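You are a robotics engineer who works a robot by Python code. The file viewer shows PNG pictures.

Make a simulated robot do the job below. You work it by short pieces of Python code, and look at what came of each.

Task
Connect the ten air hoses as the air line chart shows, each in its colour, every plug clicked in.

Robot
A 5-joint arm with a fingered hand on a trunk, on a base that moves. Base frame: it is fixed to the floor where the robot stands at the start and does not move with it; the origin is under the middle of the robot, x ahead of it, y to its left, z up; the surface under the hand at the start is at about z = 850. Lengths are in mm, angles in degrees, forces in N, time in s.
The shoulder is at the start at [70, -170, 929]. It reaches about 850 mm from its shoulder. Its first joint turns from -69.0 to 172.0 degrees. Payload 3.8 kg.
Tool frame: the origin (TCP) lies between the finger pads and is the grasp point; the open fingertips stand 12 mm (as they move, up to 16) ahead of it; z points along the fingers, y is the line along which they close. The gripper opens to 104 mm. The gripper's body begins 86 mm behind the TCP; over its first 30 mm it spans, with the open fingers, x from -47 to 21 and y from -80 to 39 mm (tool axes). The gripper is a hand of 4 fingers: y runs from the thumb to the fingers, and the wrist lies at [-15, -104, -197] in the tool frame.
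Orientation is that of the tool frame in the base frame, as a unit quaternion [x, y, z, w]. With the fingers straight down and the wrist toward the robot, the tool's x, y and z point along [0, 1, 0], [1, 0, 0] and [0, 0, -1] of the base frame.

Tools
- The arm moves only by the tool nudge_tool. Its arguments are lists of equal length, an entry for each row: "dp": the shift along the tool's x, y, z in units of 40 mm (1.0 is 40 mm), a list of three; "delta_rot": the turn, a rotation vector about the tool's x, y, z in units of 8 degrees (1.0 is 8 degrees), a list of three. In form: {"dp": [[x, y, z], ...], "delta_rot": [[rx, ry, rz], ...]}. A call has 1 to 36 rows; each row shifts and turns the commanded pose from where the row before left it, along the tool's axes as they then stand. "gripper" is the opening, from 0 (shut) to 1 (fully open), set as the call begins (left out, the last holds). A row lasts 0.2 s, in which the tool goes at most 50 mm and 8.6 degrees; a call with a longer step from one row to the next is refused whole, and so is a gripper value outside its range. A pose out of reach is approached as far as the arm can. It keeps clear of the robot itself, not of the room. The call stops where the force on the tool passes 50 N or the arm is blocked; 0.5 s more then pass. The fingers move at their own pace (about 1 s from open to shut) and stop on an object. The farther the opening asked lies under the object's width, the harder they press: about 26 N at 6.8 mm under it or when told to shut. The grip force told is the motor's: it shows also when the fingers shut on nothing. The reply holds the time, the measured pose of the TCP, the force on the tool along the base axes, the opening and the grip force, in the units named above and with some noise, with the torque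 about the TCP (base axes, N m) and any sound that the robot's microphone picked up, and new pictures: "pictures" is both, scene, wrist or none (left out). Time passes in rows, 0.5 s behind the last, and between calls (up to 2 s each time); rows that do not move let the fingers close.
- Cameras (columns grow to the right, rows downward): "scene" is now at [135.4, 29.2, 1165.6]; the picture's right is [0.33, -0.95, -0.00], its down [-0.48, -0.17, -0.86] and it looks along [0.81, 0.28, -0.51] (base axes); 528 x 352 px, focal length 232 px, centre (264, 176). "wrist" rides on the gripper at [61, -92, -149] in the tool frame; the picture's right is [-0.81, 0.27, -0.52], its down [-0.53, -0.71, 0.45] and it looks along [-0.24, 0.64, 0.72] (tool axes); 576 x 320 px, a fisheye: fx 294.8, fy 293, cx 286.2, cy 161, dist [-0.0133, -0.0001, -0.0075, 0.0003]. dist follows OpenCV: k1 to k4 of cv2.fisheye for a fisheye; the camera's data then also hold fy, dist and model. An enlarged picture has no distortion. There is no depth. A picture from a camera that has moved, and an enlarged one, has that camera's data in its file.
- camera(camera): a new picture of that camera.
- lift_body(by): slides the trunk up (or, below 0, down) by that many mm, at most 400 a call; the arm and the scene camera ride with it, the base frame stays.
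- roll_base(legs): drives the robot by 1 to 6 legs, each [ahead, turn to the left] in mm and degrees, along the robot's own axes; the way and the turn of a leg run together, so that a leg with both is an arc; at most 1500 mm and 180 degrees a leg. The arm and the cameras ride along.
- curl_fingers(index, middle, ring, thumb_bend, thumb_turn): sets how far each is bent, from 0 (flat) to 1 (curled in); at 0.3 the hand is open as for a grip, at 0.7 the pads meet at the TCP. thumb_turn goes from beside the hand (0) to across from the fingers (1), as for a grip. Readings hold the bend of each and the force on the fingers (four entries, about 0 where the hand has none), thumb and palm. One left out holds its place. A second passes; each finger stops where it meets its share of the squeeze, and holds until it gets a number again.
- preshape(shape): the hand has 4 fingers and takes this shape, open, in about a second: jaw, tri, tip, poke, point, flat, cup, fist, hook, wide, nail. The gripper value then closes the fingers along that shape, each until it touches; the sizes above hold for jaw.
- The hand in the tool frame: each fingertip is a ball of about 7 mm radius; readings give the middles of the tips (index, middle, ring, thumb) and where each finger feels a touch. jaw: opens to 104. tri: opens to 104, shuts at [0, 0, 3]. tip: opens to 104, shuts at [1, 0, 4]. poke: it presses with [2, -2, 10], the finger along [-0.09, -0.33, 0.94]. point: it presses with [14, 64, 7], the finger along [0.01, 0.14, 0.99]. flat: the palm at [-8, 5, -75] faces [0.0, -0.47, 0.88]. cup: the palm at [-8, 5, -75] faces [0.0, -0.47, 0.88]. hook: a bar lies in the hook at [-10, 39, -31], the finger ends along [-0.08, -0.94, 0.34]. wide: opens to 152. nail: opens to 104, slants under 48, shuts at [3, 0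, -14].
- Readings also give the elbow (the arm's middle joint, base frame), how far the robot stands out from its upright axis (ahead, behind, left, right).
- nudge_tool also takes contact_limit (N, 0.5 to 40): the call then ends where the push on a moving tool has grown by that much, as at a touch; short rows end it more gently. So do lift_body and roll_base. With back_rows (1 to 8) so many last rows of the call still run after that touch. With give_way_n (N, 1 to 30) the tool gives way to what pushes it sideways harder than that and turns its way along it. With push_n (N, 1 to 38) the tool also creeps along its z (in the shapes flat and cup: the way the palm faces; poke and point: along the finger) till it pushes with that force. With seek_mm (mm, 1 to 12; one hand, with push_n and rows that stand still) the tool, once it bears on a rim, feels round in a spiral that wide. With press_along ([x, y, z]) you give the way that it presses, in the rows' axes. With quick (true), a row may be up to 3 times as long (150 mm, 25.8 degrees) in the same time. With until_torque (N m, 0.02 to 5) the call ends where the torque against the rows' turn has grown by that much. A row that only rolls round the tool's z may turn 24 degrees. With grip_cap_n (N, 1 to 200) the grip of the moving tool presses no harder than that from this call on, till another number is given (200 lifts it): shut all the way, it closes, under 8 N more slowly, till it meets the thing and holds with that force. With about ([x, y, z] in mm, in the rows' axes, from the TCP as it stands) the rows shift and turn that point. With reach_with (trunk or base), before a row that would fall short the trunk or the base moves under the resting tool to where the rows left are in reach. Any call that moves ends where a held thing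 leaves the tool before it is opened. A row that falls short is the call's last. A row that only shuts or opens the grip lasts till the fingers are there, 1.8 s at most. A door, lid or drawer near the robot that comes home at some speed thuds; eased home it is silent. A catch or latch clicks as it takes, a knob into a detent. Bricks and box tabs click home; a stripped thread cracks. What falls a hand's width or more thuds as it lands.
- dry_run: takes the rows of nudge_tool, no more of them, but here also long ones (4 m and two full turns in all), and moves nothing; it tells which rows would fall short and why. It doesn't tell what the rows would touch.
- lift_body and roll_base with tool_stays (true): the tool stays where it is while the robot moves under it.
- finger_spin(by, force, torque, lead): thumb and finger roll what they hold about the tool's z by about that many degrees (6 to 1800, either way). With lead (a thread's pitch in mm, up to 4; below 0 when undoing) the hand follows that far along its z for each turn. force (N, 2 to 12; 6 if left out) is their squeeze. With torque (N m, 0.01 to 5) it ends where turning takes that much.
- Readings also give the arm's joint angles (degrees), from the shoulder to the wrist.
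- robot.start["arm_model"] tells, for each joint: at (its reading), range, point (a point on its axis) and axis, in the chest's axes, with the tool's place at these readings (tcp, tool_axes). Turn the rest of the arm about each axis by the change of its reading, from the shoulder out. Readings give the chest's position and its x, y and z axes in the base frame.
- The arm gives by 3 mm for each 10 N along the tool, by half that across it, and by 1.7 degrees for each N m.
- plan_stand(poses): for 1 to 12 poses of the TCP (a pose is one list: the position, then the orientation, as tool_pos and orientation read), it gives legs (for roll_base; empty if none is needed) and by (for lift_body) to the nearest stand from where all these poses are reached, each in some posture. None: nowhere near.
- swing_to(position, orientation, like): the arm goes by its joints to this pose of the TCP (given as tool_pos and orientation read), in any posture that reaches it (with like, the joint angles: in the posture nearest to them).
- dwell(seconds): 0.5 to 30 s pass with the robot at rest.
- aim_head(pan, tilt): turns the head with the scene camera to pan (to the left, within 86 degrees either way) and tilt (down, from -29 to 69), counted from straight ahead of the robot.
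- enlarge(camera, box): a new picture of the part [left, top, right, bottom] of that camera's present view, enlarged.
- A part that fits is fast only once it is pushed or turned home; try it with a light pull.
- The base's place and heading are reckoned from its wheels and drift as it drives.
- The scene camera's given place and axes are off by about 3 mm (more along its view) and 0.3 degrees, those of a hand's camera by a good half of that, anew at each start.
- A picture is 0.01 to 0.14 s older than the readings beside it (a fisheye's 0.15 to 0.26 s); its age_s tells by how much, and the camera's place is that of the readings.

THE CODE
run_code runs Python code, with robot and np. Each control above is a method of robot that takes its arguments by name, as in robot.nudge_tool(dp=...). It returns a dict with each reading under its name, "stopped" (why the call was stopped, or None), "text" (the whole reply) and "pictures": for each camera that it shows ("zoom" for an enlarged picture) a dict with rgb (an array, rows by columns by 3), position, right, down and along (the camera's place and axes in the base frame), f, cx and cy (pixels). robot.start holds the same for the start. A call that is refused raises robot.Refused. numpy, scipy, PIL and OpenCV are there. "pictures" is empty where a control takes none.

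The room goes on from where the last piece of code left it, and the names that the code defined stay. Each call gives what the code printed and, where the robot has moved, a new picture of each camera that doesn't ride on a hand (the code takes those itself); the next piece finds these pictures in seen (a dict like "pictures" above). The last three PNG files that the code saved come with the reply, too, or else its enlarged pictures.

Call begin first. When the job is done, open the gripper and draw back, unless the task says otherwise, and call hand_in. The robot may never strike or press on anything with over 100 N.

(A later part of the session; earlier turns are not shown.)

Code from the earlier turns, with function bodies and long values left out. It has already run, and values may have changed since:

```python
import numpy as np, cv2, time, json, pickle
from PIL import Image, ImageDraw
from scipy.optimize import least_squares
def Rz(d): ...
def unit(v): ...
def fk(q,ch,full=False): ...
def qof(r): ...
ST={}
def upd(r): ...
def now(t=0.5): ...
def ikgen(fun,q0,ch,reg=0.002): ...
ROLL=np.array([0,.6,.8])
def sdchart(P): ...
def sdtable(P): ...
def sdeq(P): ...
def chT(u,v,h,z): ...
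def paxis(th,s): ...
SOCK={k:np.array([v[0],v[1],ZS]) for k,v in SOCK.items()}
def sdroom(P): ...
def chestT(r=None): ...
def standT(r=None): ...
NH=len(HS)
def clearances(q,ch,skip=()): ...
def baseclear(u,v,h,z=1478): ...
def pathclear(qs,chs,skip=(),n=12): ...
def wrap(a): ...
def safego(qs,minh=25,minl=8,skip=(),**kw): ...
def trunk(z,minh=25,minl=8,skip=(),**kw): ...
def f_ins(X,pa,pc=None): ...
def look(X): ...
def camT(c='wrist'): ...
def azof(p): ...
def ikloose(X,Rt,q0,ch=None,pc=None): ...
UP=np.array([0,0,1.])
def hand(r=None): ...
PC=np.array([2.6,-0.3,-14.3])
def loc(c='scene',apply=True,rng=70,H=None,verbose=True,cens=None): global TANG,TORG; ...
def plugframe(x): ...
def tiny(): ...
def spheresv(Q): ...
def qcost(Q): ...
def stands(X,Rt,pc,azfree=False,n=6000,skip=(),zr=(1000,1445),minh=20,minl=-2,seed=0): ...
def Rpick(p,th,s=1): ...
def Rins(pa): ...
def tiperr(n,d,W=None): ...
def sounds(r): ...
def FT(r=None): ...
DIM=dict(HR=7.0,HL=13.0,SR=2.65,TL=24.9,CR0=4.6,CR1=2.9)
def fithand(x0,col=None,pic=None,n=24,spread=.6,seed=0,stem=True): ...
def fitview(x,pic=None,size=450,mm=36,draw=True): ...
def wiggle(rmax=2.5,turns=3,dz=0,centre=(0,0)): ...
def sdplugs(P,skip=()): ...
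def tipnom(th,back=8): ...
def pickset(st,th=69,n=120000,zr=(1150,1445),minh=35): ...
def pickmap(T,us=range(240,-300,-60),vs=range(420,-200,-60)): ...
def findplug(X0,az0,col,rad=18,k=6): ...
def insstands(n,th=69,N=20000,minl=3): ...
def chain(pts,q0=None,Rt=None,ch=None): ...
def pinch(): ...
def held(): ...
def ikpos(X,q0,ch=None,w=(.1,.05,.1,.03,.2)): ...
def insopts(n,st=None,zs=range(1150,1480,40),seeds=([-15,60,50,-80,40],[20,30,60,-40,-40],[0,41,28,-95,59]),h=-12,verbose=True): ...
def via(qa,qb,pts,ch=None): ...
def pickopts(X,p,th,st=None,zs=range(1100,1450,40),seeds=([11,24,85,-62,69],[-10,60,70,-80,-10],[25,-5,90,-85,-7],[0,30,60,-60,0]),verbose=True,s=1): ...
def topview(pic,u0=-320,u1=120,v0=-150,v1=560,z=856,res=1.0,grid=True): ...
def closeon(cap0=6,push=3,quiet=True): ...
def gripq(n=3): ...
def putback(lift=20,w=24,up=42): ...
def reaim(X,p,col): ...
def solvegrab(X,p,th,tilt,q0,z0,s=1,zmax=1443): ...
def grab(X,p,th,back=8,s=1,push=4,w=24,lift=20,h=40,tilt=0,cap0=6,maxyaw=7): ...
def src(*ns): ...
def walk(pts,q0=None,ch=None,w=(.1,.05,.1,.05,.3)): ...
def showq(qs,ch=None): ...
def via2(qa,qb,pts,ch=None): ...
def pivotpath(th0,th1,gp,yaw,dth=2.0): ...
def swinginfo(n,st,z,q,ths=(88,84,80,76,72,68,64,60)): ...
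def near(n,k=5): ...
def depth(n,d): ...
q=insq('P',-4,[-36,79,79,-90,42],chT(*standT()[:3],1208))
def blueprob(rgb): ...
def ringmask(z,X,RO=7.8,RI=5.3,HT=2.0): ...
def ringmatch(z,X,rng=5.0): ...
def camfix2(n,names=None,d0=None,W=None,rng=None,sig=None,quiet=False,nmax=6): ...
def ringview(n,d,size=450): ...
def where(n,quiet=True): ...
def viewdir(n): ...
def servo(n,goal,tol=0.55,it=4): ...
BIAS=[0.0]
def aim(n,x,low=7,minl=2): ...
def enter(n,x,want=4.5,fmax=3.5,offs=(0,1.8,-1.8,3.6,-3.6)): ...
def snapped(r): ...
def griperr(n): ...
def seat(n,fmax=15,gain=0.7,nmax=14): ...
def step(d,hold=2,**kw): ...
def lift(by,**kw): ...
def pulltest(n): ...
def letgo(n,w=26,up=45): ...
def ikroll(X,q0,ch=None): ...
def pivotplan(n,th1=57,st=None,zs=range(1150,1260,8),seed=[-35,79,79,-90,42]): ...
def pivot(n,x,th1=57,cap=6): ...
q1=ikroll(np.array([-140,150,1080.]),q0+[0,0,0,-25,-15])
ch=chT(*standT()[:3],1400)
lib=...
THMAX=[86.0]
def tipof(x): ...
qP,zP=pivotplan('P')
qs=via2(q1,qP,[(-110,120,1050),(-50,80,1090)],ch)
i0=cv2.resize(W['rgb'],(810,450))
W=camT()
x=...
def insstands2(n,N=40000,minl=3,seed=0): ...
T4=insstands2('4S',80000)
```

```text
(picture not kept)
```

```python
tiny()
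lib='''
def ikfree(X,q0,qref,ch,want=70,wref=(.02,.02,.02,.05,.3)):
    lo=np.array([-58,-14,22,-104,-165]); hi=np.array([150,80,132,104,165.])
    def f(y):
        P,R=fk(y,ch); a,b=clearances(y,ch)
        return np.r_[0.3*(P+R@PC-X),0.05*(y-q0),np.array(wref)*(y-qref),0.3*np.maximum(0,want-a),0.3*np.maximum(0,want-b),0.3*max(0,35-y[2])]
    return least_squares(f,np.clip(q0,lo+.1,hi-.1),bounds=(lo,hi),max_nfev=40).x
def splitlegs(l,dt=14,dd=110):
    out=[]
    for k,v,m in ((1,l[0],dt),(0,l[1],dd),(1,l[2],dt)):
        n=int(np.ceil(abs(v)/m))
        if abs(v)>(0.4 if k else 4): out+=[[0,float(v/n)] if k else [float(v/n),0]]*n
    return out
def after(st,leg,f=1.0):
    h=st[2]+leg[1]*f; return np.array([st[0]+leg[0]*f*np.cos(np.radians(h)),st[1]+leg[0]*f*np.sin(np.radians(h)),h,st[3]])
def legsto(goal,st=None):
    st=standT() if st is None else st; d=np.array(goal[:2])-st[:2]; an=np.degrees(np.arctan2(d[1],d[0])); D=np.linalg.norm(d); o=[]
    for sg in (1,-1):
        h=an if sg>0 else wrap(an+180); o.append([wrap(h-st[2]),sg*D,wrap(goal[2]-h)])
    return min(o,key=lambda a:abs(a[0])+abs(a[2]))
def tplan(l,N,anchor,z,qref,st=None,q=None,verbose=True):
    st=np.r_[(standT() if st is None else st)[:3],z]; q=qof(ST['r']) if q is None else q; plan=[]; worst=[999,999,0,999]
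    for leg in splitlegs(l):
        q2=ikfree(np.array(N,float),q,np.array(qref,float),chT(*after(st,leg,0.5))); c=pathclear([q,q2],chT(*st),n=5); T=[]
        for f in (0,.5,1):
            ch=chT(*after(st,leg,f)); P,R=fk(q2,ch); a,b=clearances(q2,ch); T.append(P+R@PC)
            worst=[min(worst[0],a.min(),c[0]),min(worst[1],b.min(),c[1]),max(worst[2],np.linalg.norm(T[-1]-SOCK[anchor]-37*UP)),min(worst[3],baseclear(*after(st,leg,f)).min())]
        if verbose: print(np.round(leg),q2.round(),T[0].round(),T[2].round())
        plan.append((q2,leg)); q=q2; st=after(st,leg)
    print('hard %.0f low %.0f tether %.0f base %.0f'%tuple(worst),'end',st.round()); return plan,worst
def trun(plan):
    for q,leg in plan:
        safego(q,mm=30,deg=6); held(); r=upd(robot.roll_base(legs=[leg])); held()
        if r['stopped'] or np.linalg.norm(FT())>4: raise Exception(f"stopped {r['stopped']} {FT()}")
    print('stand',standT().round(1),gripq(1))
'''
open('lib55.py','w').write(lib); exec(lib)
goal=[-385,60,34]; l=legsto(goal); print(l,standT(),qof(ST['r']),pinch())
plan,w=tplan(l,(-40,20,1120),'C1',1400,[0,45,70,-85,55])
```

```text
[np.float64(-81.69100964567944), np.float64(398.273661320535), np.float64(46.580287194768715)] [-773.71  146.75   69.11 1297.8 ] [ 15.2  65.4  44.2 -95.1  29.1] [  20.32   41.81 1007.22]
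[  0. -14.] [  47.   63.   22. -104.   46.] [ -15.  107. 1112.] [ -46.  -71. 1112.]
[  0. -14.] [  62.   51.   22. -104.   47.] [ -16.  108. 1113.] [ -47.  -69. 1113.]
[  0. -14.] [  67.   37.   25. -104.   51.] [ -23.  108. 1116.] [ -53.  -67. 1116.]
[  0. -14.] [  66.   22.   35. -103.   55.] [ -30.  108. 1120.] [ -60.  -66. 1120.]
[  0. -14.] [ 63.   7.  43. -94.  55.] [ -30.  108. 1120.] [ -60.  -66. 1120.]
[  0. -14.] [ 59.  -7.  47. -80.  55.] [ -30.  108. 1120.] [ -60.  -66. 1120.]
[100.   0.] [ 61. -14.  45. -89.  55.] [ -88.   28. 1120.] [   9.    7. 1120.]
[100.   0.] [  71.  -14.   22. -104.   48.] [ -72.    6. 1109.] [  25.  -15. 1109.]
[100.   0.] [  66.  -14.   22. -104.   27.] [ -12.  -14. 1064.] [  85.  -35. 1064.]
[100.   0.] [  58.  -14.   22. -104.   16.] [  32.  -28. 1001.] [ 129.  -50. 1001.]
[ 0. 12.] [  54.  -14.   22. -104.    8.] [ 96. -47. 969.] [108.  53. 969.]
[ 0. 12.] [  53.  -14.   22. -104.   -4.] [ 97.  47. 962.] [ 90. 144. 962.]
[ 0. 12.] [  51.   -9.   22. -104.  -14.] [ 95.  89. 944.] [ 80. 185. 944.]
[ 0. 12.] [  51.   -3.   22. -104.  -19.] [109. 120. 936.] [ 87. 218. 936.]
hard 4 low 41 tether 315 base 57 end [-385.   60.   34. 1400.]
at 1081 s; hardest press of base, trunk or arm so far: 42 N; pictures: t.png
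```

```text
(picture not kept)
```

```python
tiny()
lib='''
def qbank(n=60000,seed=1,lo=(-56,-13,26,-102,25),hi=(75,76,125,10,75)):
    Q=np.random.default_rng(seed).uniform(lo,hi,(n,5)); P,R,C,r=spheresv(Q); return Q,P+R@PC,R,C.astype(np.float32),r
BANK=qbank()
def toroom(A,st): return A@Rz(st[2]).T+np.array([st[0],st[1],st[3]])
def evalbank(idx,sts,anchor,tmax,zmin):
    Q,Pp,R,C,r=BANK; A=SOCK[anchor]+37*UP; te=np.zeros(len(idx))
    for s in sts:
        T=toroom(Pp[idx],s); t=np.linalg.norm(T-A,axis=1); k=(t<tmax)&(T[:,2]>zmin); idx=idx[k]; te=np.maximum(te[k],t[k])
    h=np.full(len(idx),999.); l=h.copy()
    for s in sts:
        Cw=toroom(C[idx].reshape(-1,3),s); m=len(idx)
        h=np.minimum(h,(np.minimum(sdchart(Cw),sdroom(Cw)).reshape(m,-1)-r).min(1)); l=np.minimum(l,(Cw[:,2].reshape(m,-1)-r).min(1)-950)
    k=(h>42)&(l>25); idx,h,l,te=idx[k],h[k],l[k],te[k]
    return idx,(0.05*np.maximum(0,90-h))**2+(0.03*np.maximum(0,80-l))**2+(0.02*np.maximum(0,te-260))**2+0.5*qcost(Q[idx])
def edgeinfo(qa,qb,st,anchor,n=7):
    Q=qa+np.linspace(0,1,n)[:,None]*(np.array(qb)-qa); P,R,C,r=spheresv(Q); Cw=toroom(C.reshape(-1,3),st); T=toroom(P+R@PC,st)
    return (np.minimum(sdchart(Cw),sdroom(Cw)).reshape(n,-1)-r).min(),(np.minimum(np.minimum(sdtable(Cw),sdeq(Cw)),sdplugs(Cw)).reshape(n,-1)-r).min(),np.linalg.norm(T-SOCK[anchor]-37*UP,axis=1).max()
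def tplan(l,anchor,z,qend,st=None,q=None,verbose=True,tmax=345,zmin=1020,keep=700):
    st=np.r_[(standT() if st is None else st)[:3],z]; q=qof(ST['r']) if q is None else np.array(q,float); Q=BANK[0]; legs=splitlegs(l); S=[st]; lay=[]; w=np.array([1,1,.8,.6,.5])/25
    for leg in legs:
        idx,c=evalbank(np.arange(len(Q)),[after(S[-1],leg,f) for f in (0,.5,1)],anchor,tmax,zmin); assert len(idx),('no posture',S[-1]); k=np.argsort(c)[:keep]; lay.append((Q[idx[k]],c[k])); S.append(after(S[-1],leg))
    lay=[(q[None],np.zeros(1))]+lay+[(np.array(qend,float)[None],np.zeros(1))]
    E=[(((a[0][:,None]-b[0][None])*w)**2).sum(2) for a,b in zip(lay[:-1],lay[1:])]
    for it in range(60):
        D=np.zeros(1); B=[]
        for e,(_,c) in zip(E,lay[1:]): M=D[:,None]+e; B.append(M.argmin(0)); D=M.min(0)+c
        I=[0]
        for b in B[::-1]: I.append(b[I[-1]])
        I=I[::-1]; qs=[lay[i][0][j] for i,j in enumerate(I)]; info=[edgeinfo(qs[i],qs[i+1],S[i],anchor) for i in range(len(E))]
        bad=[i for i,a in enumerate(info[:-1]) if a[0]<40 or a[1]<30 or a[2]>tmax+15]
        if not bad: break
        for i in bad: E[i][I[i],I[i+1]]=1e4
    plan=list(zip(qs[1:-1],legs))
    if verbose:
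        for i,(q_,leg) in enumerate(plan): P,R=fk(q_,chT(*S[i])); P2,R2=fk(q_,chT(*S[i+1])); print(np.round(leg),q_.round(),(P+R@PC).round(),(P2+R2@PC).round(),'z',R[:,2].round(1))
    I_=np.array(info); print('cost %.1f bad %s hard %.0f low %.0f tether %.0f'%(D[0],bad,I_[:-1,0].min(),I_[:-1,1].min(),I_[:-1,2].max()),'last',I_[-1].round(),'base %.0f'%min(baseclear(*s).min() for s in S),'end',S[-1].round()); return plan
'''
open('lib56.py','w').write(lib); exec(lib)
chg=chT(*goal,1470); tip,pa=ST['tip']
qe,e=ikgen(f_ins(SOCK['4S']+[0,120,90],pa,pc=tip),[0,42,33,-95,64],chg); print(qe.round(),e)
plan=tplan(l,'C1',1470,qe,q=ikroll(np.array([0,30,1150.]),qof(ST['r']),chT(*standT()[:3],1470)))
```

```text
[  31.   44.    3. -114.   69.] 33.215620625639794
[  0. -14.] [ 17.  52.  41. -84.  38.] [ -12.  123. 1040.] [ -39.  -56. 1040.] z [-0.3 -0.7 -0.7]
[  0. -14.] [ 25.  48.  52. -71.  34.] [  40.  104. 1077.] [   7.  -87. 1077.] z [-0.  -0.4 -0.9]
[  0. -14.] [ 35.  41.  59. -69.  38.] [  56.   65. 1131.] [  14. -128. 1131.] z [ 0.1 -0.2 -1. ]
[  0. -14.] [ 36.  29.  67. -52.  33.] [  57.   54. 1164.] [  12. -139. 1164.] z [ 0.4  0.  -0.9]
[  0. -14.] [ 42.  13.  63. -50.  45.] [  37.   51. 1166.] [  -8. -138. 1166.] z [ 0.4  0.3 -0.9]
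[  0. -14.] [ 35.   1.  77. -43.  48.] [ -13.   11. 1208.] [ -67. -165. 1208.] z [ 0.6  0.4 -0.7]
[100.   0.] [ 34.  -3.  82. -55.  50.] [ -82. -117. 1202.] [  15. -139. 1202.] z [ 0.6  0.4 -0.7]
[100.   0.] [ 26.  -5.  94. -58.  49.] [ -26. -113. 1196.] [  71. -135. 1196.] z [ 0.6  0.4 -0.7]
[100.   0.] [ 16.   3. 110. -66.  41.] [ -17. -190. 1178.] [  81. -212. 1178.] z [ 0.5  0.2 -0.8]
[100.   0.] [  5.  17. 120. -70.  39.] [ -10. -279. 1149.] [  87. -301. 1149.] z [ 0.4  0.  -0.9]
[ 0. 12.] [ -9.  36. 124. -58.  58.] [  31. -353. 1144.] [ 106. -261. 1144.] z [ 0.5 -0.  -0.9]
[ 0. 12.] [-14.  42. 125. -72.  50.] [  44. -314. 1104.] [ 111. -220. 1104.] z [ 0.2 -0.2 -1. ]
[ 0. 12.] [-18.  52. 121. -73.  60.] [ 102. -287. 1099.] [ 162. -182. 1099.] z [ 0.1 -0.3 -1. ]
[ 0. 12.] [ -10.   50.   87. -102.   44.] [  73. -398. 1035.] [ 156. -296. 1035.] z [-0.6 -0.5 -0.6]
cost 29.8 bad [] hard 64 low 87 tether 335 last [ 10. 101. 308.] base 57 end [-385.   60.   34. 1470.]
at 1081 s; hardest press of base, trunk or arm so far: 42 N; pictures: t.png
```

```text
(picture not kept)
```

```python
tiny()
lib='''
def insat(n,st,z,seed):
    tip,pa=ST['tip']; ch=chT(*st[:3],z); q,e=ikgen(f_ins(SOCK[n]-12*UP,pa,pc=tip),seed,ch); a,b=clearances(q,ch,[n])
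    return q,e,a.min(),b[2:NH].min(),b[NH:].min(),baseclear(*st[:3],z).min(),azof(fk(q,ch)[1]@ROLL)
def inscost(o): 
    q,e,h,l,ar,bc,az=o; return (3*e)**2+qcost(q)[0]+(0.06*max(0,60-h))**2+(0.15*max(0,14-l))**2+(0.03*max(0,60-ar))**2+(0.06*max(0,55-bc))**2
def beststand(n,x0,seed,zmax=1458,azpref=None):
    from scipy.optimize import minimize
    def f(y):
        o=insat(n,y[:3]*[10,10,1],min(y[3]*10,zmax),seed); return inscost(o)+0.01*max(0,y[3]*10-zmax)**2+(0 if azpref is None else (0.04*(o[6]-azpref))**2)
    y0=np.array(x0,float)/[10,10,1,10]; s=minimize(f,y0,method='Nelder-Mead',options=dict(initial_simplex=np.vstack([y0,y0+np.diag([2,2,2,-1.])]),maxfev=250,xatol=0.1,fatol=0.005))
    y=s.x*[10,10,1,10]; y[3]=min(y[3],zmax); o=insat(n,y,y[3],seed); print(n,'stand',y.round(),'cost %.2f'%s.fun,o[0].round(),'e %.1f hard %.0f low %.0f arm %.0f base %.0f az %.0f'%o[1:]); return y,o[0]
'''
open('lib57.py','w').write(lib); exec(lib)
g,qI=beststand('4S',[-385,60,34,1455],[0,42,33,-95,64])
for dv in ([15,0,0],[-15,0,0],[0,20,0],[0,-20,0],[0,0,2],[0,0,-2]):
    b=g[:3]+dv; o_=min([(inscost(insat('4S',b,z,qI)),z) for z in range(1420,1470,6)]); o2=insat('4S',b,o_[1],qI); print(dv,'%.2f'%o_[0],o_[1],o2[0].round(),np.round(o2[1:]))
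```

```text
4S stand [-373.   99.   34. 1458.] cost 0.82 [  1.  44.  27. -90.  62.] e 0.0 hard 53 low 18 arm 74 base 52 az -127
[15, 0, 0] 2.07 1468 [  2.  43.  23. -88.  63.] [   0.   68.   19.   74.   37. -129.]
[-15, 0, 0] 1.54 1432 [  8.  46.  20. -92.  59.] [   0.   51.   22.   75.   56. -132.]
[0, 20, 0] 2.69 1456 [ -2.  45.  29. -87.  61.] [   0.   48.   17.   74.   33. -123.]
[0, -20, 0] 0.80 1462 [  3.  43.  26. -93.  63.] [   0.   56.   20.   74.   52. -130.]
[0, 0, 2] 1.18 1468 [  1.  43.  23. -86.  62.] [   0.   63.   17.   74.   46. -125.]
[0, 0, -2] 1.27 1438 [  7.  45.  24. -94.  60.] [   0.   51.   23.   76.   52. -134.]
at 1081 s; hardest press of base, trunk or arm so far: 42 N; pictures: t.png
```

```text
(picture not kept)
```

```python
tiny()
goal=[-375,85,33.5]; l=legsto(goal)
qe=ikloose(SOCK['4S']+[20,40,130],fk(qI,chT(*goal,1470))[1],qI,chT(*goal,1470)); print(qe.round())
q1=ikroll(np.array([10,30,1010.]),qof(ST['r'])); 
trunk(1470); print(pinch())
plan=tplan(l,'C1',1470,qe,verbose=False)
for q_,leg in plan: print(q_.round(),np.round(leg),end='; ')
trun(plan[:8]); H=look([10,-50,900]); loc(H=H); print(standT())
Image.fromarray(np.hstack([cv2.resize(H['rgb'],(792,528)),cv2.resize(camT()['rgb'],(720,528))])).save('a.png')
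```

```text
[  14.   49.   22. -114.   49.]
[  21.44   42.61 1178.2 ]
cost 20.4 bad [] hard 73 low 118 tether 305 last [ 24. 115. 327.] base 52 end [-372.   87.   34. 1470.]
[ 22.  55.  40. -88.  31.] [  0. -13.]; [ 31.  48.  44. -79.  35.] [  0. -13.]; [ 36.  40.  53. -69.  46.] [  0. -13.]; [ 38.  33.  62. -56.  51.] [  0. -13.]; [ 37.  20.  67. -44.  56.] [  0. -13.]; [ 36.   5.  72. -40.  60.] [  0. -13.]; [ 28.  -2.  89. -45.  59.] [101.   0.]; [ 16.   2. 103. -46.  51.] [101.   0.]; [  6.  13. 118. -54.  49.] [101.   0.]; [ -5.  32. 124. -59.  47.] [101.   0.]; [-13.  40. 125. -61.  61.] [ 0. 11.]; [-17.  49. 124. -73.  44.] [ 0. 11.]; [-21.  53. 120. -91.  50.] [ 0. 11.]; [ -21.   55.  109. -101.   47.] [ 0. 11.]; stand [-573.1  110.7  -10.7 1473.5] (0.5, 13.4, 26.1)
loc n=14/14 score=0.86 rot=1.75 shift=[ 7.17 21.98] res=0.8 MAIN IN OUT P A1 A2 B1 C1 D1 B2 C2 D2 1O 4O
[-568.91  115.15   -8.94 1474.1 ]
at 1113 s; hardest press of base, trunk or arm so far: 42 N; pictures: scene, t.png, a.png
```

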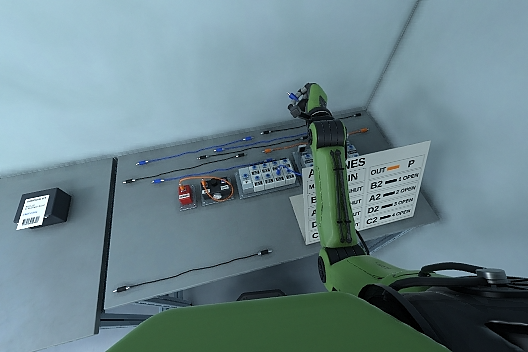

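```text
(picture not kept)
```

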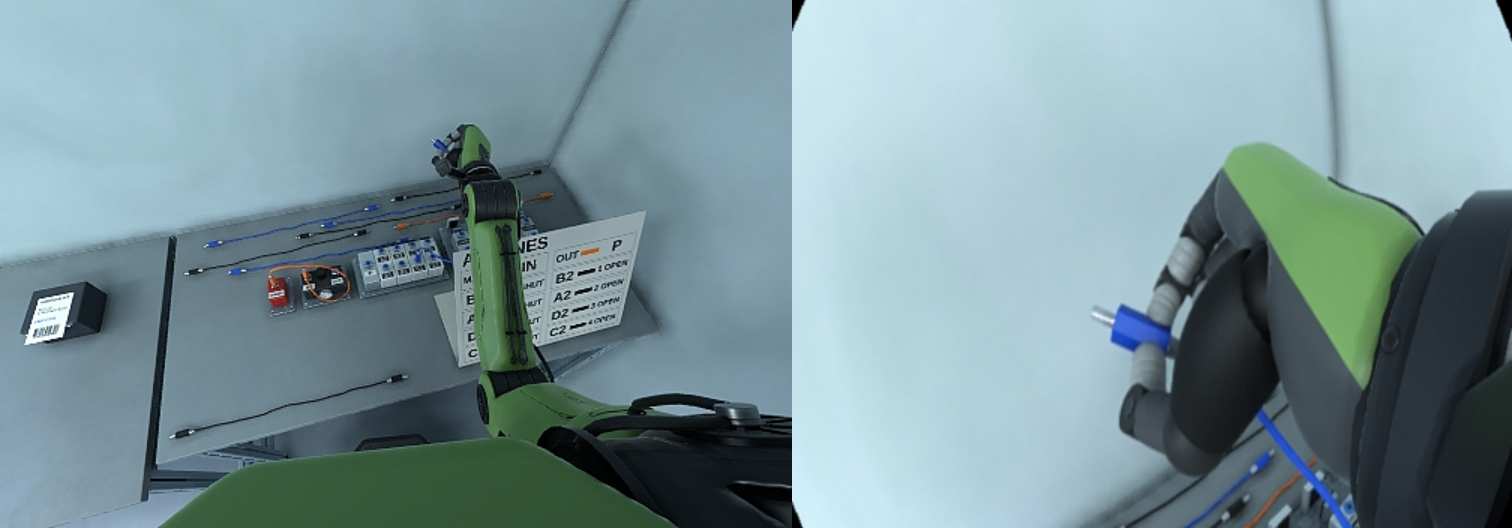

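```python
tiny()
l=legsto(goal); l[2]*=1.02; print(l)
plan=tplan(l,'C1',1474,qe,verbose=False)
trun(plan); H=look([10,-50,900]); loc(H=H); print(standT(),qof(ST['r']),pinch())
st=standT()
for z in range(1432,1475,8): o2=insat('4S',st,z,qI); print(z,'%.2f'%inscost(o2),o2[0].round(),np.round(o2[1:]))
Image.fromarray(np.hstack([cv2.resize(H['rgb'],(792,528)),cv2.resize(camT()['rgb'],(720,528))])).save('a.png')
```

```text
[np.float64(0.10346243826762702), np.float64(196.240898953873), np.float64(43.18478554021431)]
cost 16.6 bad [] hard 75 low 165 tether 309 last [ 23. 120. 325.] base 52 end [-375.   85.   34. 1474.]
stand [-375.3   84.6   35.4 1473.8] (0.5, 12.3, 26.0)
loc n=3/3 score=0.90 rot=-0.76 shift=[ 2.01 -3.77] res=0.6 MAIN IN OUT
[-374.96   85.35   34.68 1473.8 ] [ -21.5   55.4  108.9 -101.    47.5] [ 156.84 -214.93 1071.12]
1432 3.08 [ 14.  47.   7. -89.  61.] [   0.   85.   23.   78.   51. -139.]
1440 2.63 [ 12.  46.  10. -89.  61.] [   0.   80.   23.   77.   51. -137.]
1448 2.13 [ 10.  45.  13. -89.  62.] [   0.   75.   23.   76.   51. -135.]
1456 1.58 [  7.  44.  18. -89.  62.] [   0.   68.   21.   75.   51. -132.]
1464 0.94 [  3.  43.  24. -90.  63.] [   0.   60.   19.   74.   51. -128.]
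1472 5.75 [ -6.  42.  37. -91.  64.] [   1.   44.   18.   75.   51. -121.]
at 1135 s; hardest press of base, trunk or arm so far: 42 N; pictures: scene, t.png, a.png
```

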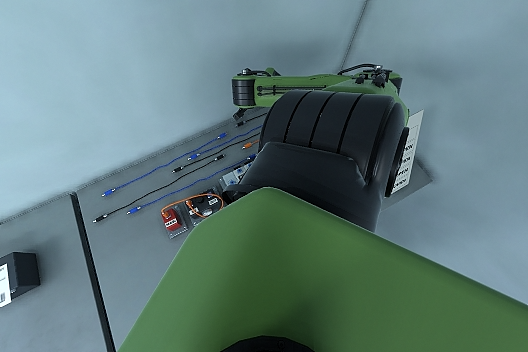

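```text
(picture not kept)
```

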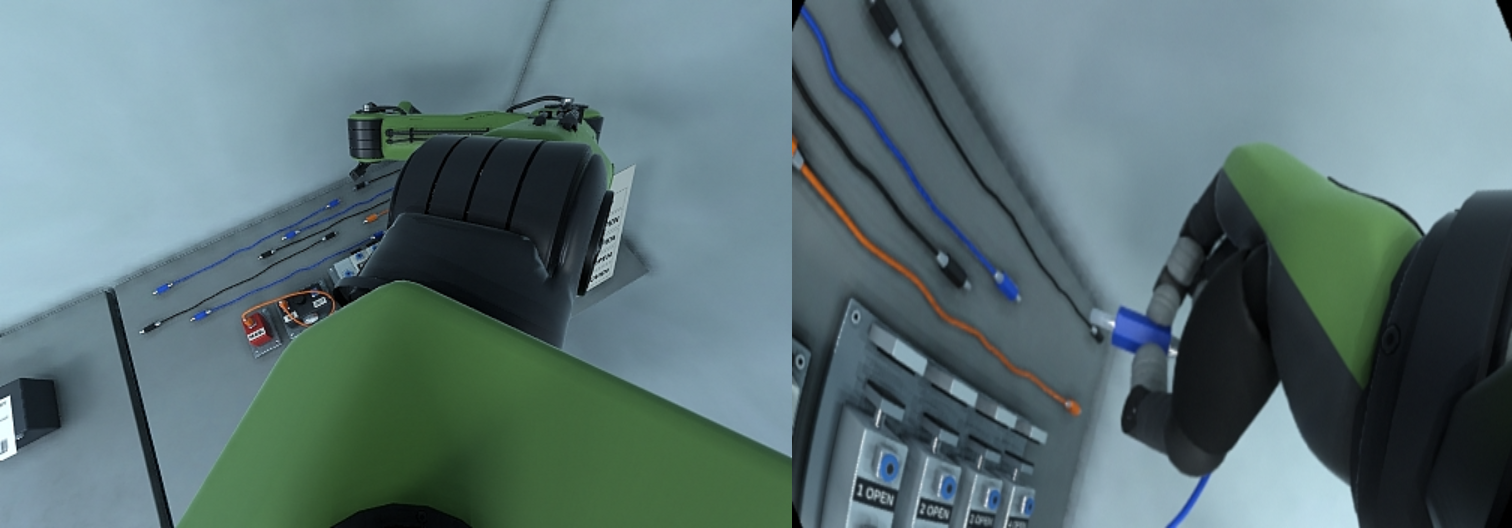

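```python
tiny()
lib='''
def ikclear(X,q0,ch,want=65,wl=35,skip=(),wq=(.05,.05,.05,.1,.3),pc=None):
    lo=np.array([-58,-14,14,-104,-165]); hi=np.array([150,82,132,104,165.]); pc=PC if pc is None else pc; q0=np.array(q0,float)
    def f(y):
        P,R=fk(y,ch); a,b=clearances(y,ch,skip)
        return np.r_[P+R@pc-X,np.array(wq)*(y-q0),0.3*np.maximum(0,want-a),0.3*np.maximum(0,wl-b[2:])]
    return least_squares(f,np.clip(q0,lo+.1,hi-.1),bounds=(lo,hi),max_nfev=40).x
def via3(qa,qb,pts,ch=None,**kw):
    ch=ch or chestT(); n=len(pts); qa=np.array(qa,float); return [ikclear(np.array(X_,float),qa+(np.array(qb)-qa)*(i+1)/(n+1),ch,**kw) for i,X_ in enumerate(pts)]+[np.array(qb,float)]
def showq(qs,ch=None):
    ch=ch or chestT()
    for q in qs:
        P,R=fk(q,ch); a,b=clearances(q,ch); print(q.round(),(P+R@PC).round(),'x',R[:,0].round(2),'z',R[:,2].round(2),'hard %.0f low %.0f'%(a.min(),b.min()))
'''
open('lib58.py','w').write(lib); exec(lib)
trunk(1484); x=fithand(x,n=12); ST['tip']=tipof(x); print(standT())
zI=standT()[3]-22; qI=insat('4S',standT(),zI,qI)[0]; ch=chestT()
qH=ikclear(SOCK['4S']+45*UP,qI,ch,pc=ST['tip'][0])
qs=via3(qof(ST['r']),qH,[(100,-290,1055),(45,-360,1020)]); showq(qs+[qI]); print(pathclear([qof(ST['r'])]+qs+[qI],ch))
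```

```text
inhand th=-68.3 yaw=-2.0 roll=-29 tip=[32.2 -3.1 -3.4] (+-0.1) score=0.40 axis-mid=[ 0.1  0.3 -0.3] grip at -6.1
[-376.05   84.12   34.68 1482.1 ]
[ -29.   55.  102. -104.   51.] [ 100. -290. 1055.] x [ 0.16  0.51 -0.84] z [-0.41 -0.74 -0.53] hard 105 low 142
[ -30.   51.   87. -104.   55.] [  45. -360. 1020.] x [ 0.22  0.36 -0.91] z [-0.61 -0.67 -0.42] hard 70 low 112
[  -2.   45.   35. -102.   60.] [  -1. -413.  987.] x [ 0.36 -0.   -0.93] z [-0.91 -0.21 -0.35] hard 74 low 54
[ -6.  43.  38. -95.  60.] [  -5. -415.  955.] x [ 0.38  0.11 -0.92] z [-0.87 -0.29 -0.4 ] hard 55 low 34
(np.float64(55.3), np.float64(34.2), np.float64(90.7))
at 1136 s; hardest press of base, trunk or arm so far: 42 N; pictures: scene, t.png
```

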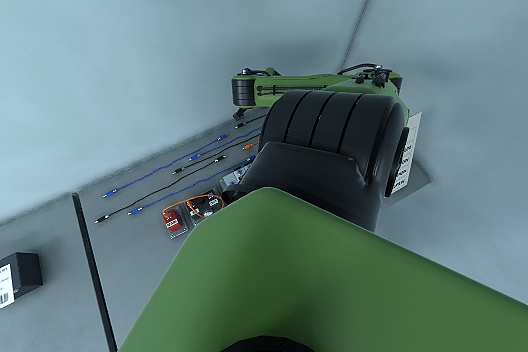

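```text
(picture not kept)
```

```python
tiny()
safego(qs,mm=15,deg=3); now(); held(); print(FT())
o=loc('wrist',verbose=True)
x=fithand(x,n=16); ST['tip']=tipof(x); ST['d']=camfix2('4S'); print(tiperr('4S',ST['d'],ST['W']))
Image.fromarray(np.hstack([cv2.resize(ST['W']['rgb'],(900,500)),ringview('4S',ST['d'],500)])).save('a.png')
```

```text
[-0.2  -0.17 -0.03]
loc: too few ['3O', '4O']
inhand th=-68.4 yaw=-2.3 roll=-30 tip=[32.4 -3.6 -4.2] (+-0.0) score=0.42 axis-mid=[ 0.4 -0.1 -1. ] grip at -6.0
fix [ 2.  -1.5  0.4] 4S:0.69/0.1 4O:0.65/0.1 3S:0.65/0.1 3O:0.64/0.3
(array([ 3.48, -3.63, 45.82]), array([-0.01, -0.04, -1.  ]))
at 1142 s; hardest press of base, trunk or arm so far: 42 N; pictures: scene, t.png, a.png
```

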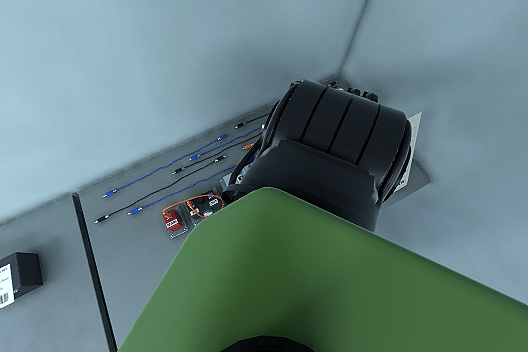

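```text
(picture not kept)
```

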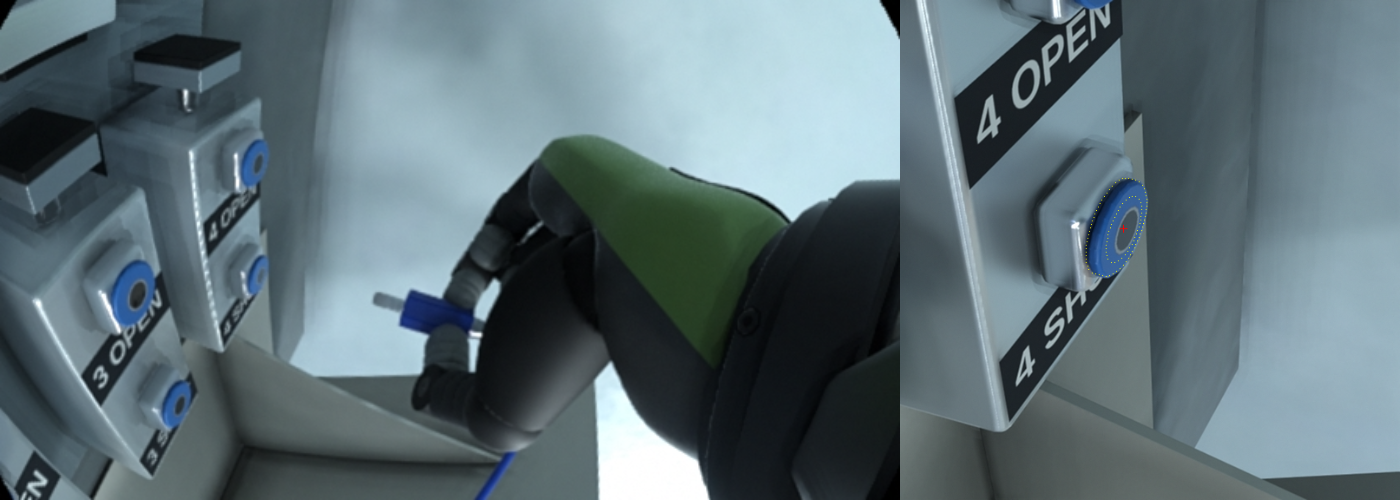

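```python
tiny()
lib='''
ZMAX=1484.
def vstep(d):
    """sideways by the arm, up and down by the trunk where it has the travel"""
    d=np.array(d,float); z=standT()[3]; dz=float(np.clip(d[2],-99,max(0,ZMAX-z))); r=ST['r']
    if abs(dz)<1.0: dz=0
    if dz>0: r=lift(dz)
    s=sounds(r) if dz>0 else []
    if np.linalg.norm(d-dz*UP)>0.3: r=step(d-dz*UP,2); s+=sounds(r)
    if dz<0: r=lift(dz); s+=sounds(r); st_=r['stopped']; r=now(); r['stopped']=st_; s+=sounds(r)
    r=dict(r); r['text']='\\n'.join(s); return r
def servo(n,goal,tol=0.55,it=5):
    for i in range(it):
        e=where(n)-goal
        if (np.linalg.norm(e[:2])<tol and abs(e[2])<1.2) or i==it-1: break
        vstep(-e) if abs(e[2])>2 else step(-e,2)
    return e+goal
def enter(n,x,want=4.5,fmax=3.5,offs=(0,1.8,-1.8,3.6,-3.6)):
    for k,off in enumerate(offs):
        where(n); a=viewdir(n)
        if k: vstep([0,0,3.5+0.6*max(0,FT()[2])]); x=fithand(x,n=6,spread=0.3); ST['tip']=tipof(x)
        g=a*(off+BIAS[0]); e=servo(n,g+2.5*UP); log=[str(e.round(1))]
        for i in range(8):
            vstep([0,0,-np.clip(want+e[2]+0.3,1.5,3.5 if i==0 else 2.0)]); e=where(n); F=FT(); log.append(f'{-e[2]:.1f}:{F[2]:.1f}')
            if -e[2]>want-0.6 or F[2]>fmax: break
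        print('enter',off,' '.join(log),'at along %.1f side %.1f'%(e@a,e@np.cross(a,UP)))
        if -e[2]>3.0: return x
    vstep([0,0,8]); raise Exception('not entered')
def seat(n,fmax=15,gain=0.7,nmax=14):
    log=[]; snap=False
    for i in range(nmax):
        g=griperr(n); dep=-tiperr(n,ST['d'],ST['W'])[0][2]; F=FT(); log.append(f'{dep:.1f}:{F[2]:.1f}({g[0]:.1f},{g[1]:.1f})')
        if F[2]>(fmax if not snap else 13) or dep>16: break
        c=-gain*np.clip(g[:2],-1.5,1.5); r=vstep(np.r_[c if np.linalg.norm(c)>0.4 else [0,0],-2.0])
        if sounds(r): log.append(str(sounds(r)))
        snap=snap or snapped(r)
        if r['stopped']: log.append(r['stopped']); break
    print(' '.join(log))
    if snap: return True
    g=griperr(n); return wiggle(2.0,3,centre=tuple(-g[:2]))
def overq(n,h,q0=None):
    tip,pa=ST['tip']; q0=qof(ST['r']) if q0 is None else q0; ch=chestT(); P,R=fk(qof(ST['r']),ch); e=tiperr(n,ST['d'],ST['W'])[0]
    q,er=ikgen(f_ins(P+R@tip-e+h*UP,pa,pc=tip),q0,ch); assert er<0.5,er; return q
'''
open('lib59.py','w').write(lib); exec(lib)
q=overq('4S',11); showq([q]); safego(q,mm=8,deg=2); now(); x=fithand(x,n=10,spread=.3); ST['tip']=tipof(x); print(where('4S',False),tiperr('4S',ST['d'])[1])
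x=enter('4S',x)
x=fithand(x,n=8,stem=False); print(gripq(1),FT())
Image.fromarray(np.hstack([cv2.resize(camT()['rgb'],(810,450)),ringview('4S',ST['d'])])).save('a.png')
```

```text
Traceback (most recent call last):
  File "code167", line 47, in <module>
    q=overq('4S',11); showq([q]); safego(q,mm=8,deg=2); now(); x=fithand(x,n=10,spread=.3); ST['tip']=tipof(x); print(where('4S',False),tiperr('4S',ST['d'])[1])
AssertionError: 6.581955432963984
at 1142 s; hardest press of base, trunk or arm so far: 42 N; pictures: t.png
```

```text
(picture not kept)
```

```python
tiny()
lib='''
def descend(n,x,h=None,low=9):
    e=where(n); q=overq(n,e[2] if h is None else h); safego(q,mm=8,deg=2,minl=3,skip=[n]); now(); e=where(n)
    trunk(standT()[3]-e[2]+low,minl=2,skip=[n]); now(); x=fithand(x,n=10,spread=.3); ST['tip']=tipof(x); e=where(n,False)
    a,b=clearances(qof(ST['r']),chestT(),[n]); print('over',n,e.round(1),'lean',np.degrees(-tiperr(n,ST['d'])[1][:2]).round(1),qof(ST['r']).round(),'z %.0f hard %.0f low %.0f'%(standT()[3],a.min(),b[2:].min())); return x
'''
open('lib60.py','w').write(lib); exec(lib)
x=descend('4S',x)
x=enter('4S',x)
x=fithand(x,n=8,stem=False); print(gripq(1),FT())
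Image.fromarray(np.hstack([cv2.resize(camT()['rgb'],(810,450)),ringview('4S',ST['d'])])).save('a.png')
```

```text
inhand th=-68.6 yaw=-2.4 roll=30 tip=[32.4 -3.6 -4.3] (+-0.0) score=0.43 axis-mid=[ 0.4 -0.  -0.9] grip at -6.0
fix [ 3.  -2.5 -0. ] 4S:0.67/0.0 4O:0.69/0.1 3S:0.67/0.0 3O:0.67/0.2
over 4S [0.2 0.1 8.3] lean [-0.4 -0.5] [  8.  46.  18. -96.  58.] z 1446 hard 72 low 29
enter 0 [ 0.2 -0.   3.1] -0.0:3.2 0.3:6.2 at along 0.0 side -0.1
inhand th=-68.9 yaw=-3.8 roll=29 tip=[32.2 -4.3 -4.7] (+-0.0) score=0.44 axis-mid=[ 0.3 -0.3 -0.9] grip at -5.7
enter 1.8 [-1.4 -1.1  3.2] -0.5:3.2 -0.2:7.8 at along 2.1 side -0.0
inhand th=-71.4 yaw=-0.5 roll=-29 tip=[33.1 -1.3 -4. ] (+-0.0) score=0.46 axis-mid=[-0.3  1.2  0.9] grip at -6.1
enter -1.8 [1.1 1.2 2.1] 1.8:0.3 2.5:2.1 5.1:2.4 at along -1.3 side -0.0
inhand th=-70.1 yaw=0.5 roll=-25 tip=[32.3 -0.7 -4.1] (+-0.0) score=0.44 axis-mid=[-0.2  0.2  0.4] grip at -5.7
(1.3, 10.9, 25.5) [-0.16 -2.05  1.9 ]
at 1160 s; hardest press of base, trunk or arm so far: 42 N; pictures: scene, t.png, a.png
```

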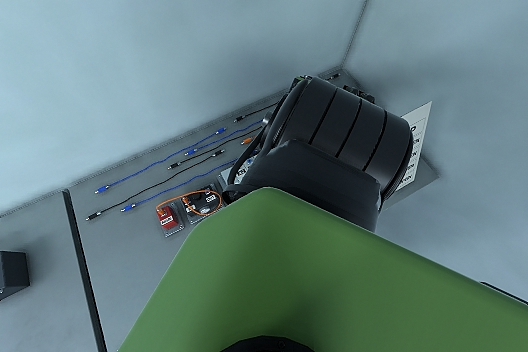

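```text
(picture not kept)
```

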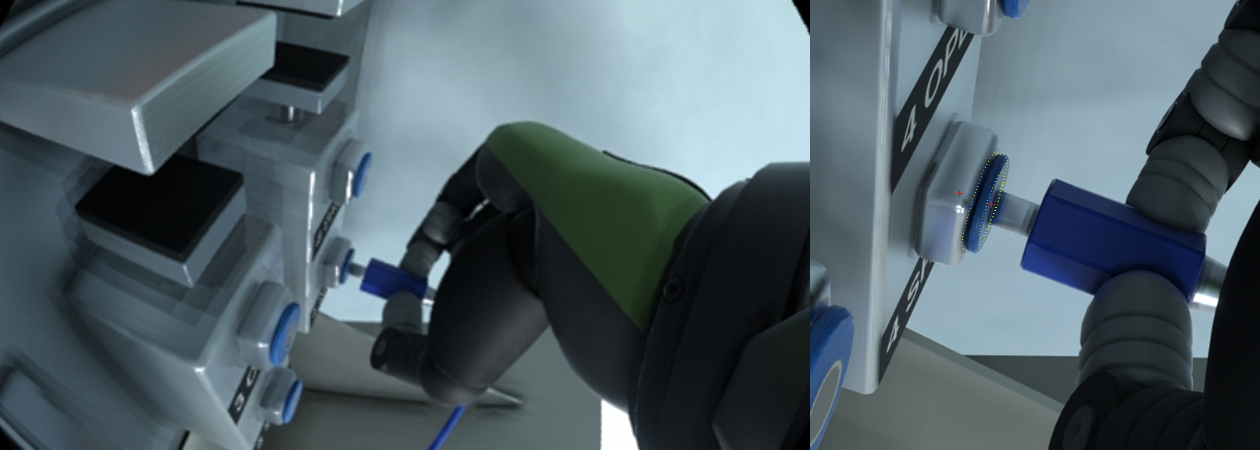

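```python
tiny()
ok=seat('4S'); print(ok,FT()); i1=ringview('4S',ST['d'],330)
if ok and pulltest('4S'): letgo('4S',up=min(40,1482-standT()[3]))
W=camT()
Image.fromarray(np.hstack([i1,ST['fin'],cv2.resize(W['rgb'],(594,330))])).save('a.png'); print(pinch(),qof(ST['r']),standT())
```

```text
5.1:1.9(-0.2,1.4) 6.0:4.7(-0.0,0.8) 7.7:6.0(0.6,0.3) 8.5:9.8(0.2,0.0) 11.1:7.2(0.5,0.3) ['heard: snap'] 13.0:9.1(0.3,0.2) 13.2:13.0(0.2,0.2) 14.6:16.5(0.8,0.2)
True [ 0.09 -0.07 16.52]
pull [np.float64(15.9), np.float64(-2.9), np.float64(-9.6)] depth 11.1 []
let go [ 0.2 -0.2  0.4]  []
[  -2.46 -411.25  970.32] [  6.8  45.1  19.9 -96.5  58.2] [-375.14   84.26   34.68 1470.2 ]
at 1179 s; hardest press of base, trunk or arm so far: 42 N; pictures: scene, t.png, a.png
```

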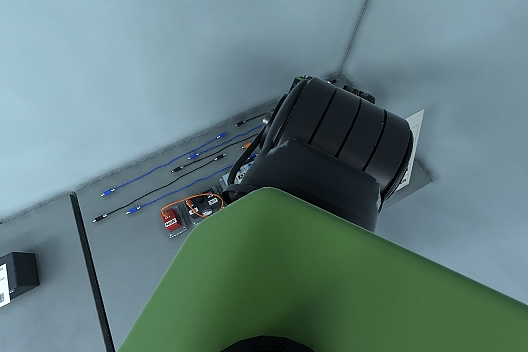

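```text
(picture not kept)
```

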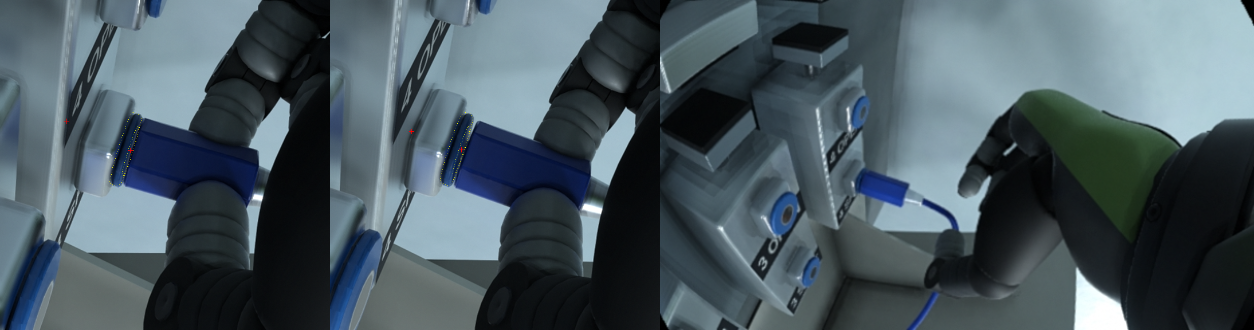

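```python
tiny()
lib='''
def pulltest(n):
    log=[]; snd=[]
    for i in range(8):
        now(); F=FT(); log.append(round(float(F[2]),1))
        if F[2]<-2.6: break
        r=vstep([0,0,np.clip(0.42*(F[2]+4.5),1.8,7)]); snd+=sounds(r)
    dep=-where(n)[2]; ST['fin']=ringview(n,ST['d'],330); print('pull',log,'depth %.1f'%dep,snd); ok=F[2]<-2.6
    if ok:
        for i in range(3):
            lift(min(-1.5,0.5*FT()[2])); now()
            if FT()[2]>-1.5: break
    return ok
'''
open('lib61.py','w').write(lib); exec(lib)
trunk(1482,minl=0)
q0=qof(ST['r']); qb=np.array([-21.5,55.4,108.9,-101,47.5])
qs=via3(q0,qb,[(35,-390,990),(70,-340,1025),(110,-280,1060)]); showq(qs)
safego(qs[:2],mm=12,deg=3,minl=3); now(); print(FT()); i1=camT()['rgb']
safego(qs[2:],mm=20,deg=4); now(); W=camT()
Image.fromarray(np.hstack([cv2.resize(i1,(720,400)),cv2.resize(W['rgb'],(720,400))])).save('a.png')
```

```text
[   0.   46.   39. -103.   55.] [  35. -390.  990.] x [ 0.37  0.09 -0.92] z [-0.9  -0.23 -0.38] hard 73 low 49
[ -27.   52.   89. -104.   53.] [  70. -340. 1025.] x [ 0.22  0.4  -0.89] z [-0.58 -0.68 -0.45] hard 81 low 117
[ -28.   56.  103. -104.   50.] [ 110. -280. 1060.] x [ 0.15  0.53 -0.84] z [-0.38 -0.75 -0.54] hard 110 low 149
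[ -22.   55.  109. -101.   48.] [ 158. -214. 1080.] x [ 0.14  0.67 -0.73] z [-0.23 -0.7  -0.68] hard 77 low 176
[ 0.24 -0.01 -0.05]
at 1188 s; hardest press of base, trunk or arm so far: 42 N; pictures: scene, t.png, a.png
```

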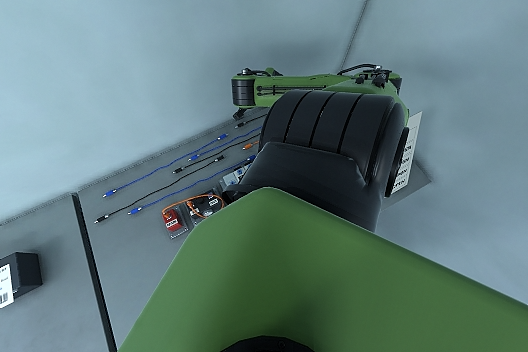

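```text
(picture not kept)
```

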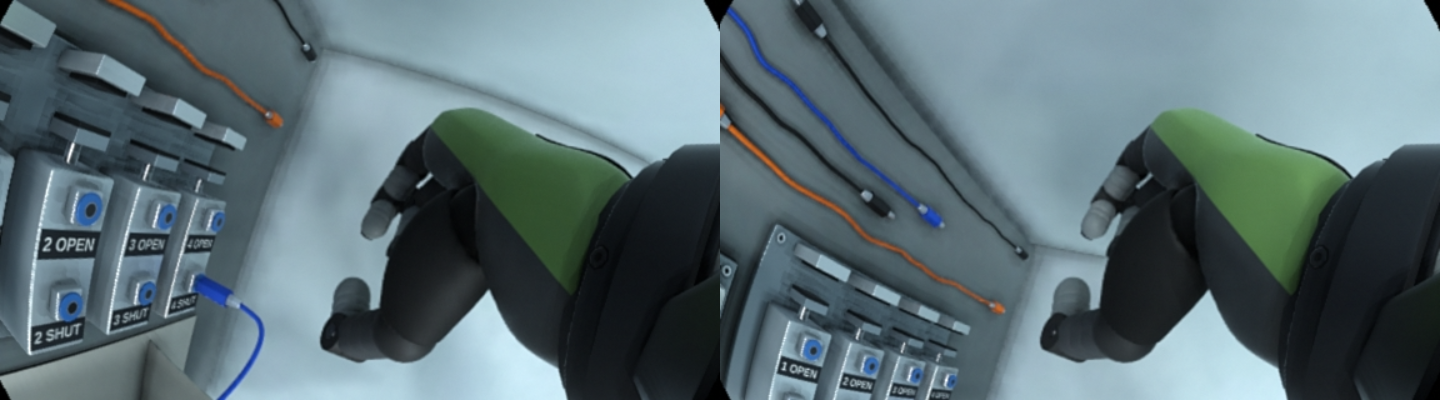

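```python
tiny()
def azv(a): return np.array([np.cos(np.radians(a)),np.sin(np.radians(a)),0])
for nm,XX in (('b2',[112,388]),('b3',[225,452]),('k2',[141,501]),('k3',[186,198]),('b4',[207,119])):
    X_=np.r_[XX,856.1]; p_=azv(90); T=stands(X_+2*UP-8*p_,Rpick(p_,88),PC,n=20000); T=T[T[:,12]<0.8]; print(nm,len(T))
    D=np.hypot(T[:,0]+750,T[:,1]-160)+3*np.abs(T[:,2]-65)+60*T[:,12]
    for t in T[np.argsort(D)[:3]]: print('  ',t.round(0).astype(int).tolist())
    D=np.hypot(T[:,0]+500,T[:,1]-110)+3*np.abs(T[:,2]-20)+60*T[:,12]
    for t in T[np.argsort(D)[:2]]: print(' *',t.round(0).astype(int).tolist())
```

```text
b2 805
   [-746, 157, 61, 1040, 70, 42, 34, -74, 26, 129, 6, 87, 0, 3]
   [-745, 167, 59, 1029, 70, 41, 36, -76, 25, 129, 6, 92, 0, 3]
   [-737, 145, 60, 1058, 66, 40, 37, -74, 28, 129, 6, 91, 0, 3]
 * [-502, 126, 69, 1348, 4, 34, 85, -73, 72, 129, 6, 71, 0, 3]
 * [-523, 116, 64, 1281, 13, 32, 88, -82, 62, 129, 6, 90, 0, 3]
b3 0
k2 434
   [-692, 205, 66, 1077, 63, 42, 37, -73, 33, 100, 6, 134, 0, 3]
   [-681, 183, 67, 1112, 60, 41, 37, -71, 37, 100, 6, 129, 0, 3]
   [-690, 185, 69, 1107, 62, 43, 32, -68, 35, 100, 6, 138, 0, 3]
 * [-525, 120, 73, 1245, 27, 35, 71, -81, 62, 100, 6, 87, 0, 3]
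 * [-520, 125, 74, 1286, 23, 35, 67, -76, 65, 100, 6, 81, 0, 3]
k3 585
   [-686, 100, 44, 1025, 75, 32, 31, -72, 16, 55, 6, 124, 1, 3]
   [-680, 114, 40, 1044, 73, 28, 32, -71, 16, 55, 6, 121, 1, 3]
   [-688, 89, 45, 1063, 73, 31, 27, -66, 18, 55, 6, 120, 1, 3]
 * [-506, 128, 35, 1298, 22, 19, 79, -69, 34, 55, 6, 71, 0, 3]
 * [-508, 133, 36, 1317, 22, 19, 75, -65, 34, 55, 6, 68, 0, 3]
b4 0
at 1188 s; hardest press of base, trunk or arm so far: 42 N; pictures: t.png
```

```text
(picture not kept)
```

```python
tiny()
def nomtip(th,back=8): ST['tip']=(tipnom(th,back)+[0,-1.5,0],unit(paxis(th,1)+[0,-.045,0])); ST['gp']=PC+[0.6,-1.6,0]
PS=([-50,70,95,-35,110],[5,35,85,-75,70],[60,40,37,-72,30],[25,20,70,-65,35])
for b in ([-750,150,66],[-730,150,66],[-730,120,70],[-710,150,62],[-740,110,64]):
    print('==',b,baseclear(*b,1100).min().round())
    pickopts(np.array([112,388,856.1]),azv(90),88,st=np.r_[b,0],zs=range(1020,1400,30),seeds=PS[1:])
    pickopts(np.array([-157,150,856.1]),azv(110),88,st=np.r_[b,0],zs=range(1300,1450,20),seeds=PS[:2])
    nomtip(86)
    try: pivotplan('P',58,st=np.r_[b,0],zs=range(1150,1300,10))
    except IndexError: print('no pivot')
    nomtip(68); o=insopts('D1',st=np.r_[b,0],zs=range(1260,1440,12),verbose=False)[:1]
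    for a in o: print('D1 cost %.2f z %d'%a[:2],a[2].round(),'hard %.0f low %.0f az %.0f'%a[3:])
```

```text
== [-750, 150, 66] 80.0
cost 0.25 z 1020 [ 72.  47.  32. -74.  25.] hard 129 {'th': 88.1, 'yaw': -0.1, 'tilt': 0.0}
cost 0.57 z 1050 [ 69.  46.  30. -72.  27.] hard 129 {'th': 89.3, 'yaw': -0.4, 'tilt': -0.1}
cost 0.03 z 1400 [-45.  58.  90. -29.  95.] hard 140 {'th': 88.2, 'yaw': -0.0, 'tilt': -0.2}
cost 0.06 z 1420 [-41.  53.  85. -27.  89.] hard 143 {'th': 87.9, 'yaw': -0.0, 'tilt': 0.3}
pivot plan cost 0.78 z 1200 [-39.  82.  87. -94.  44.] [  10.   67.   59. -106.   33.] low [12. 21. 26. 27. 18. 14. 18. 21. 14.] hard 99
D1 cost 0.00 z 1332 [-14.  60.  43. -75.  45.] hard 91 low 10 az -64
== [-730, 150, 66] 99.0
cost 2.27 z 1020 [ 66.  47.  43. -83.  28.] hard 129 {'th': 91.4, 'yaw': -1.0, 'tilt': -0.2}
cost 3.12 z 1200 [ 56.  42.  22. -56.  35.] hard 129 {'th': 91.8, 'yaw': -1.1, 'tilt': -0.3}
cost 0.38 z 1440 [-39.  49.  84. -27.  84.] hard 142 {'th': 88.0, 'yaw': 0.1, 'tilt': -0.8}
cost 0.71 z 1420 [-43.  53.  89. -30.  89.] hard 140 {'th': 88.4, 'yaw': 0.0, 'tilt': -1.1}
pivot plan cost 2.81 z 1240 [-64.  92.  93. -90.  69.] [   7.   63.   59. -106.   38.] low [12. 21. 28. 30. 29. 19. 19. 19. 10.] hard 96
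D1 cost 0.00 z 1356 [-22.  59.  50. -75.  50.] hard 80 low 12 az -60
== [-730, 120, 70] 88.0
cost 1.14 z 1020 [ 67.  49.  39. -80.  29.] hard 129 {'th': 90.5, 'yaw': -0.7, 'tilt': -0.2}
cost 2.05 z 1050 [ 64.  49.  38. -78.  31.] hard 129 {'th': 91.7, 'yaw': -1.1, 'tilt': -0.2}
cost 1.15 z 1440 [-40.  49.  85. -30.  88.] hard 140 {'th': 88.3, 'yaw': 0.1, 'tilt': -1.4}
cost 1.40 z 1420 [-43.  53.  90. -33.  93.] hard 137 {'th': 88.9, 'yaw': -0.1, 'tilt': -1.5}
pivot plan cost 5.56 z 1240 [-58.  87.  92. -92.  62.] [  10.   63.   52. -108.   39.] low [12. 21. 28. 29. 16. 11. 18. 10.  4.] hard 91
D1 cost 0.00 z 1368 [-17.  57.  43. -76.  50.] hard 87 low 10 az -64
== [-710, 150, 62] 117.0
cost 1.18 z 1230 [ 50.  37.  31. -57.  39.] hard 129 {'th': 90.4, 'yaw': -0.8, 'tilt': 0.1}
cost 1.25 z 1260 [ 53.  36.  20. -47.  38.] hard 129 {'th': 88.5, 'yaw': -0.2, 'tilt': 0.1}
cost 0.04 z 1440 [-36.  45.  88. -30.  77.] hard 138 {'th': 87.8, 'yaw': 0.1, 'tilt': -0.2}
cost 0.05 z 1420 [-39.  49.  93. -33.  81.] hard 134 {'th': 87.9, 'yaw': 0.1, 'tilt': -0.3}
pivot plan cost 1.61 z 1210 [-53.  91. 100. -97.  57.] [   6.   64.   73. -113.   35.] low [12. 21. 28. 30. 30. 26. 22. 28. 17.] hard 61
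D1 cost 0.00 z 1344 [-24.  61.  62. -83.  50.] hard 63 low 12 az -60
== [-740, 110, 64] 76.0
cost 1.98 z 1080 [ 69.  41.  26. -65.  30.] hard 129 {'th': 85.0, 'yaw': 0.8, 'tilt': 0.4}
cost 2.27 z 1050 [ 71.  41.  29. -69.  29.] hard 129 {'th': 84.5, 'yaw': 0.9, 'tilt': 0.4}
cost 0.92 z 1340 [-51.  72. 104. -38. 108.] hard 115 {'th': 86.1, 'yaw': 0.5, 'tilt': 0.7}
cost 1.19 z 1320 [-59.  84. 108. -43. 122.] hard 126 {'th': 89.7, 'yaw': -0.5, 'tilt': -0.1}
pivot plan cost 1.28 z 1170 [-38.  87.  96. -97.  42.] [   8.   67.   76. -110.   29.] low [12. 21. 28. 30. 30. 31. 31. 32. 32.] hard 51
D1 cost 0.00 z 1320 [-18.  62.  58. -84.  45.] hard 58 low 12 az -61
at 1188 s; hardest press of base, trunk or arm so far: 42 N; pictures: t.png
```

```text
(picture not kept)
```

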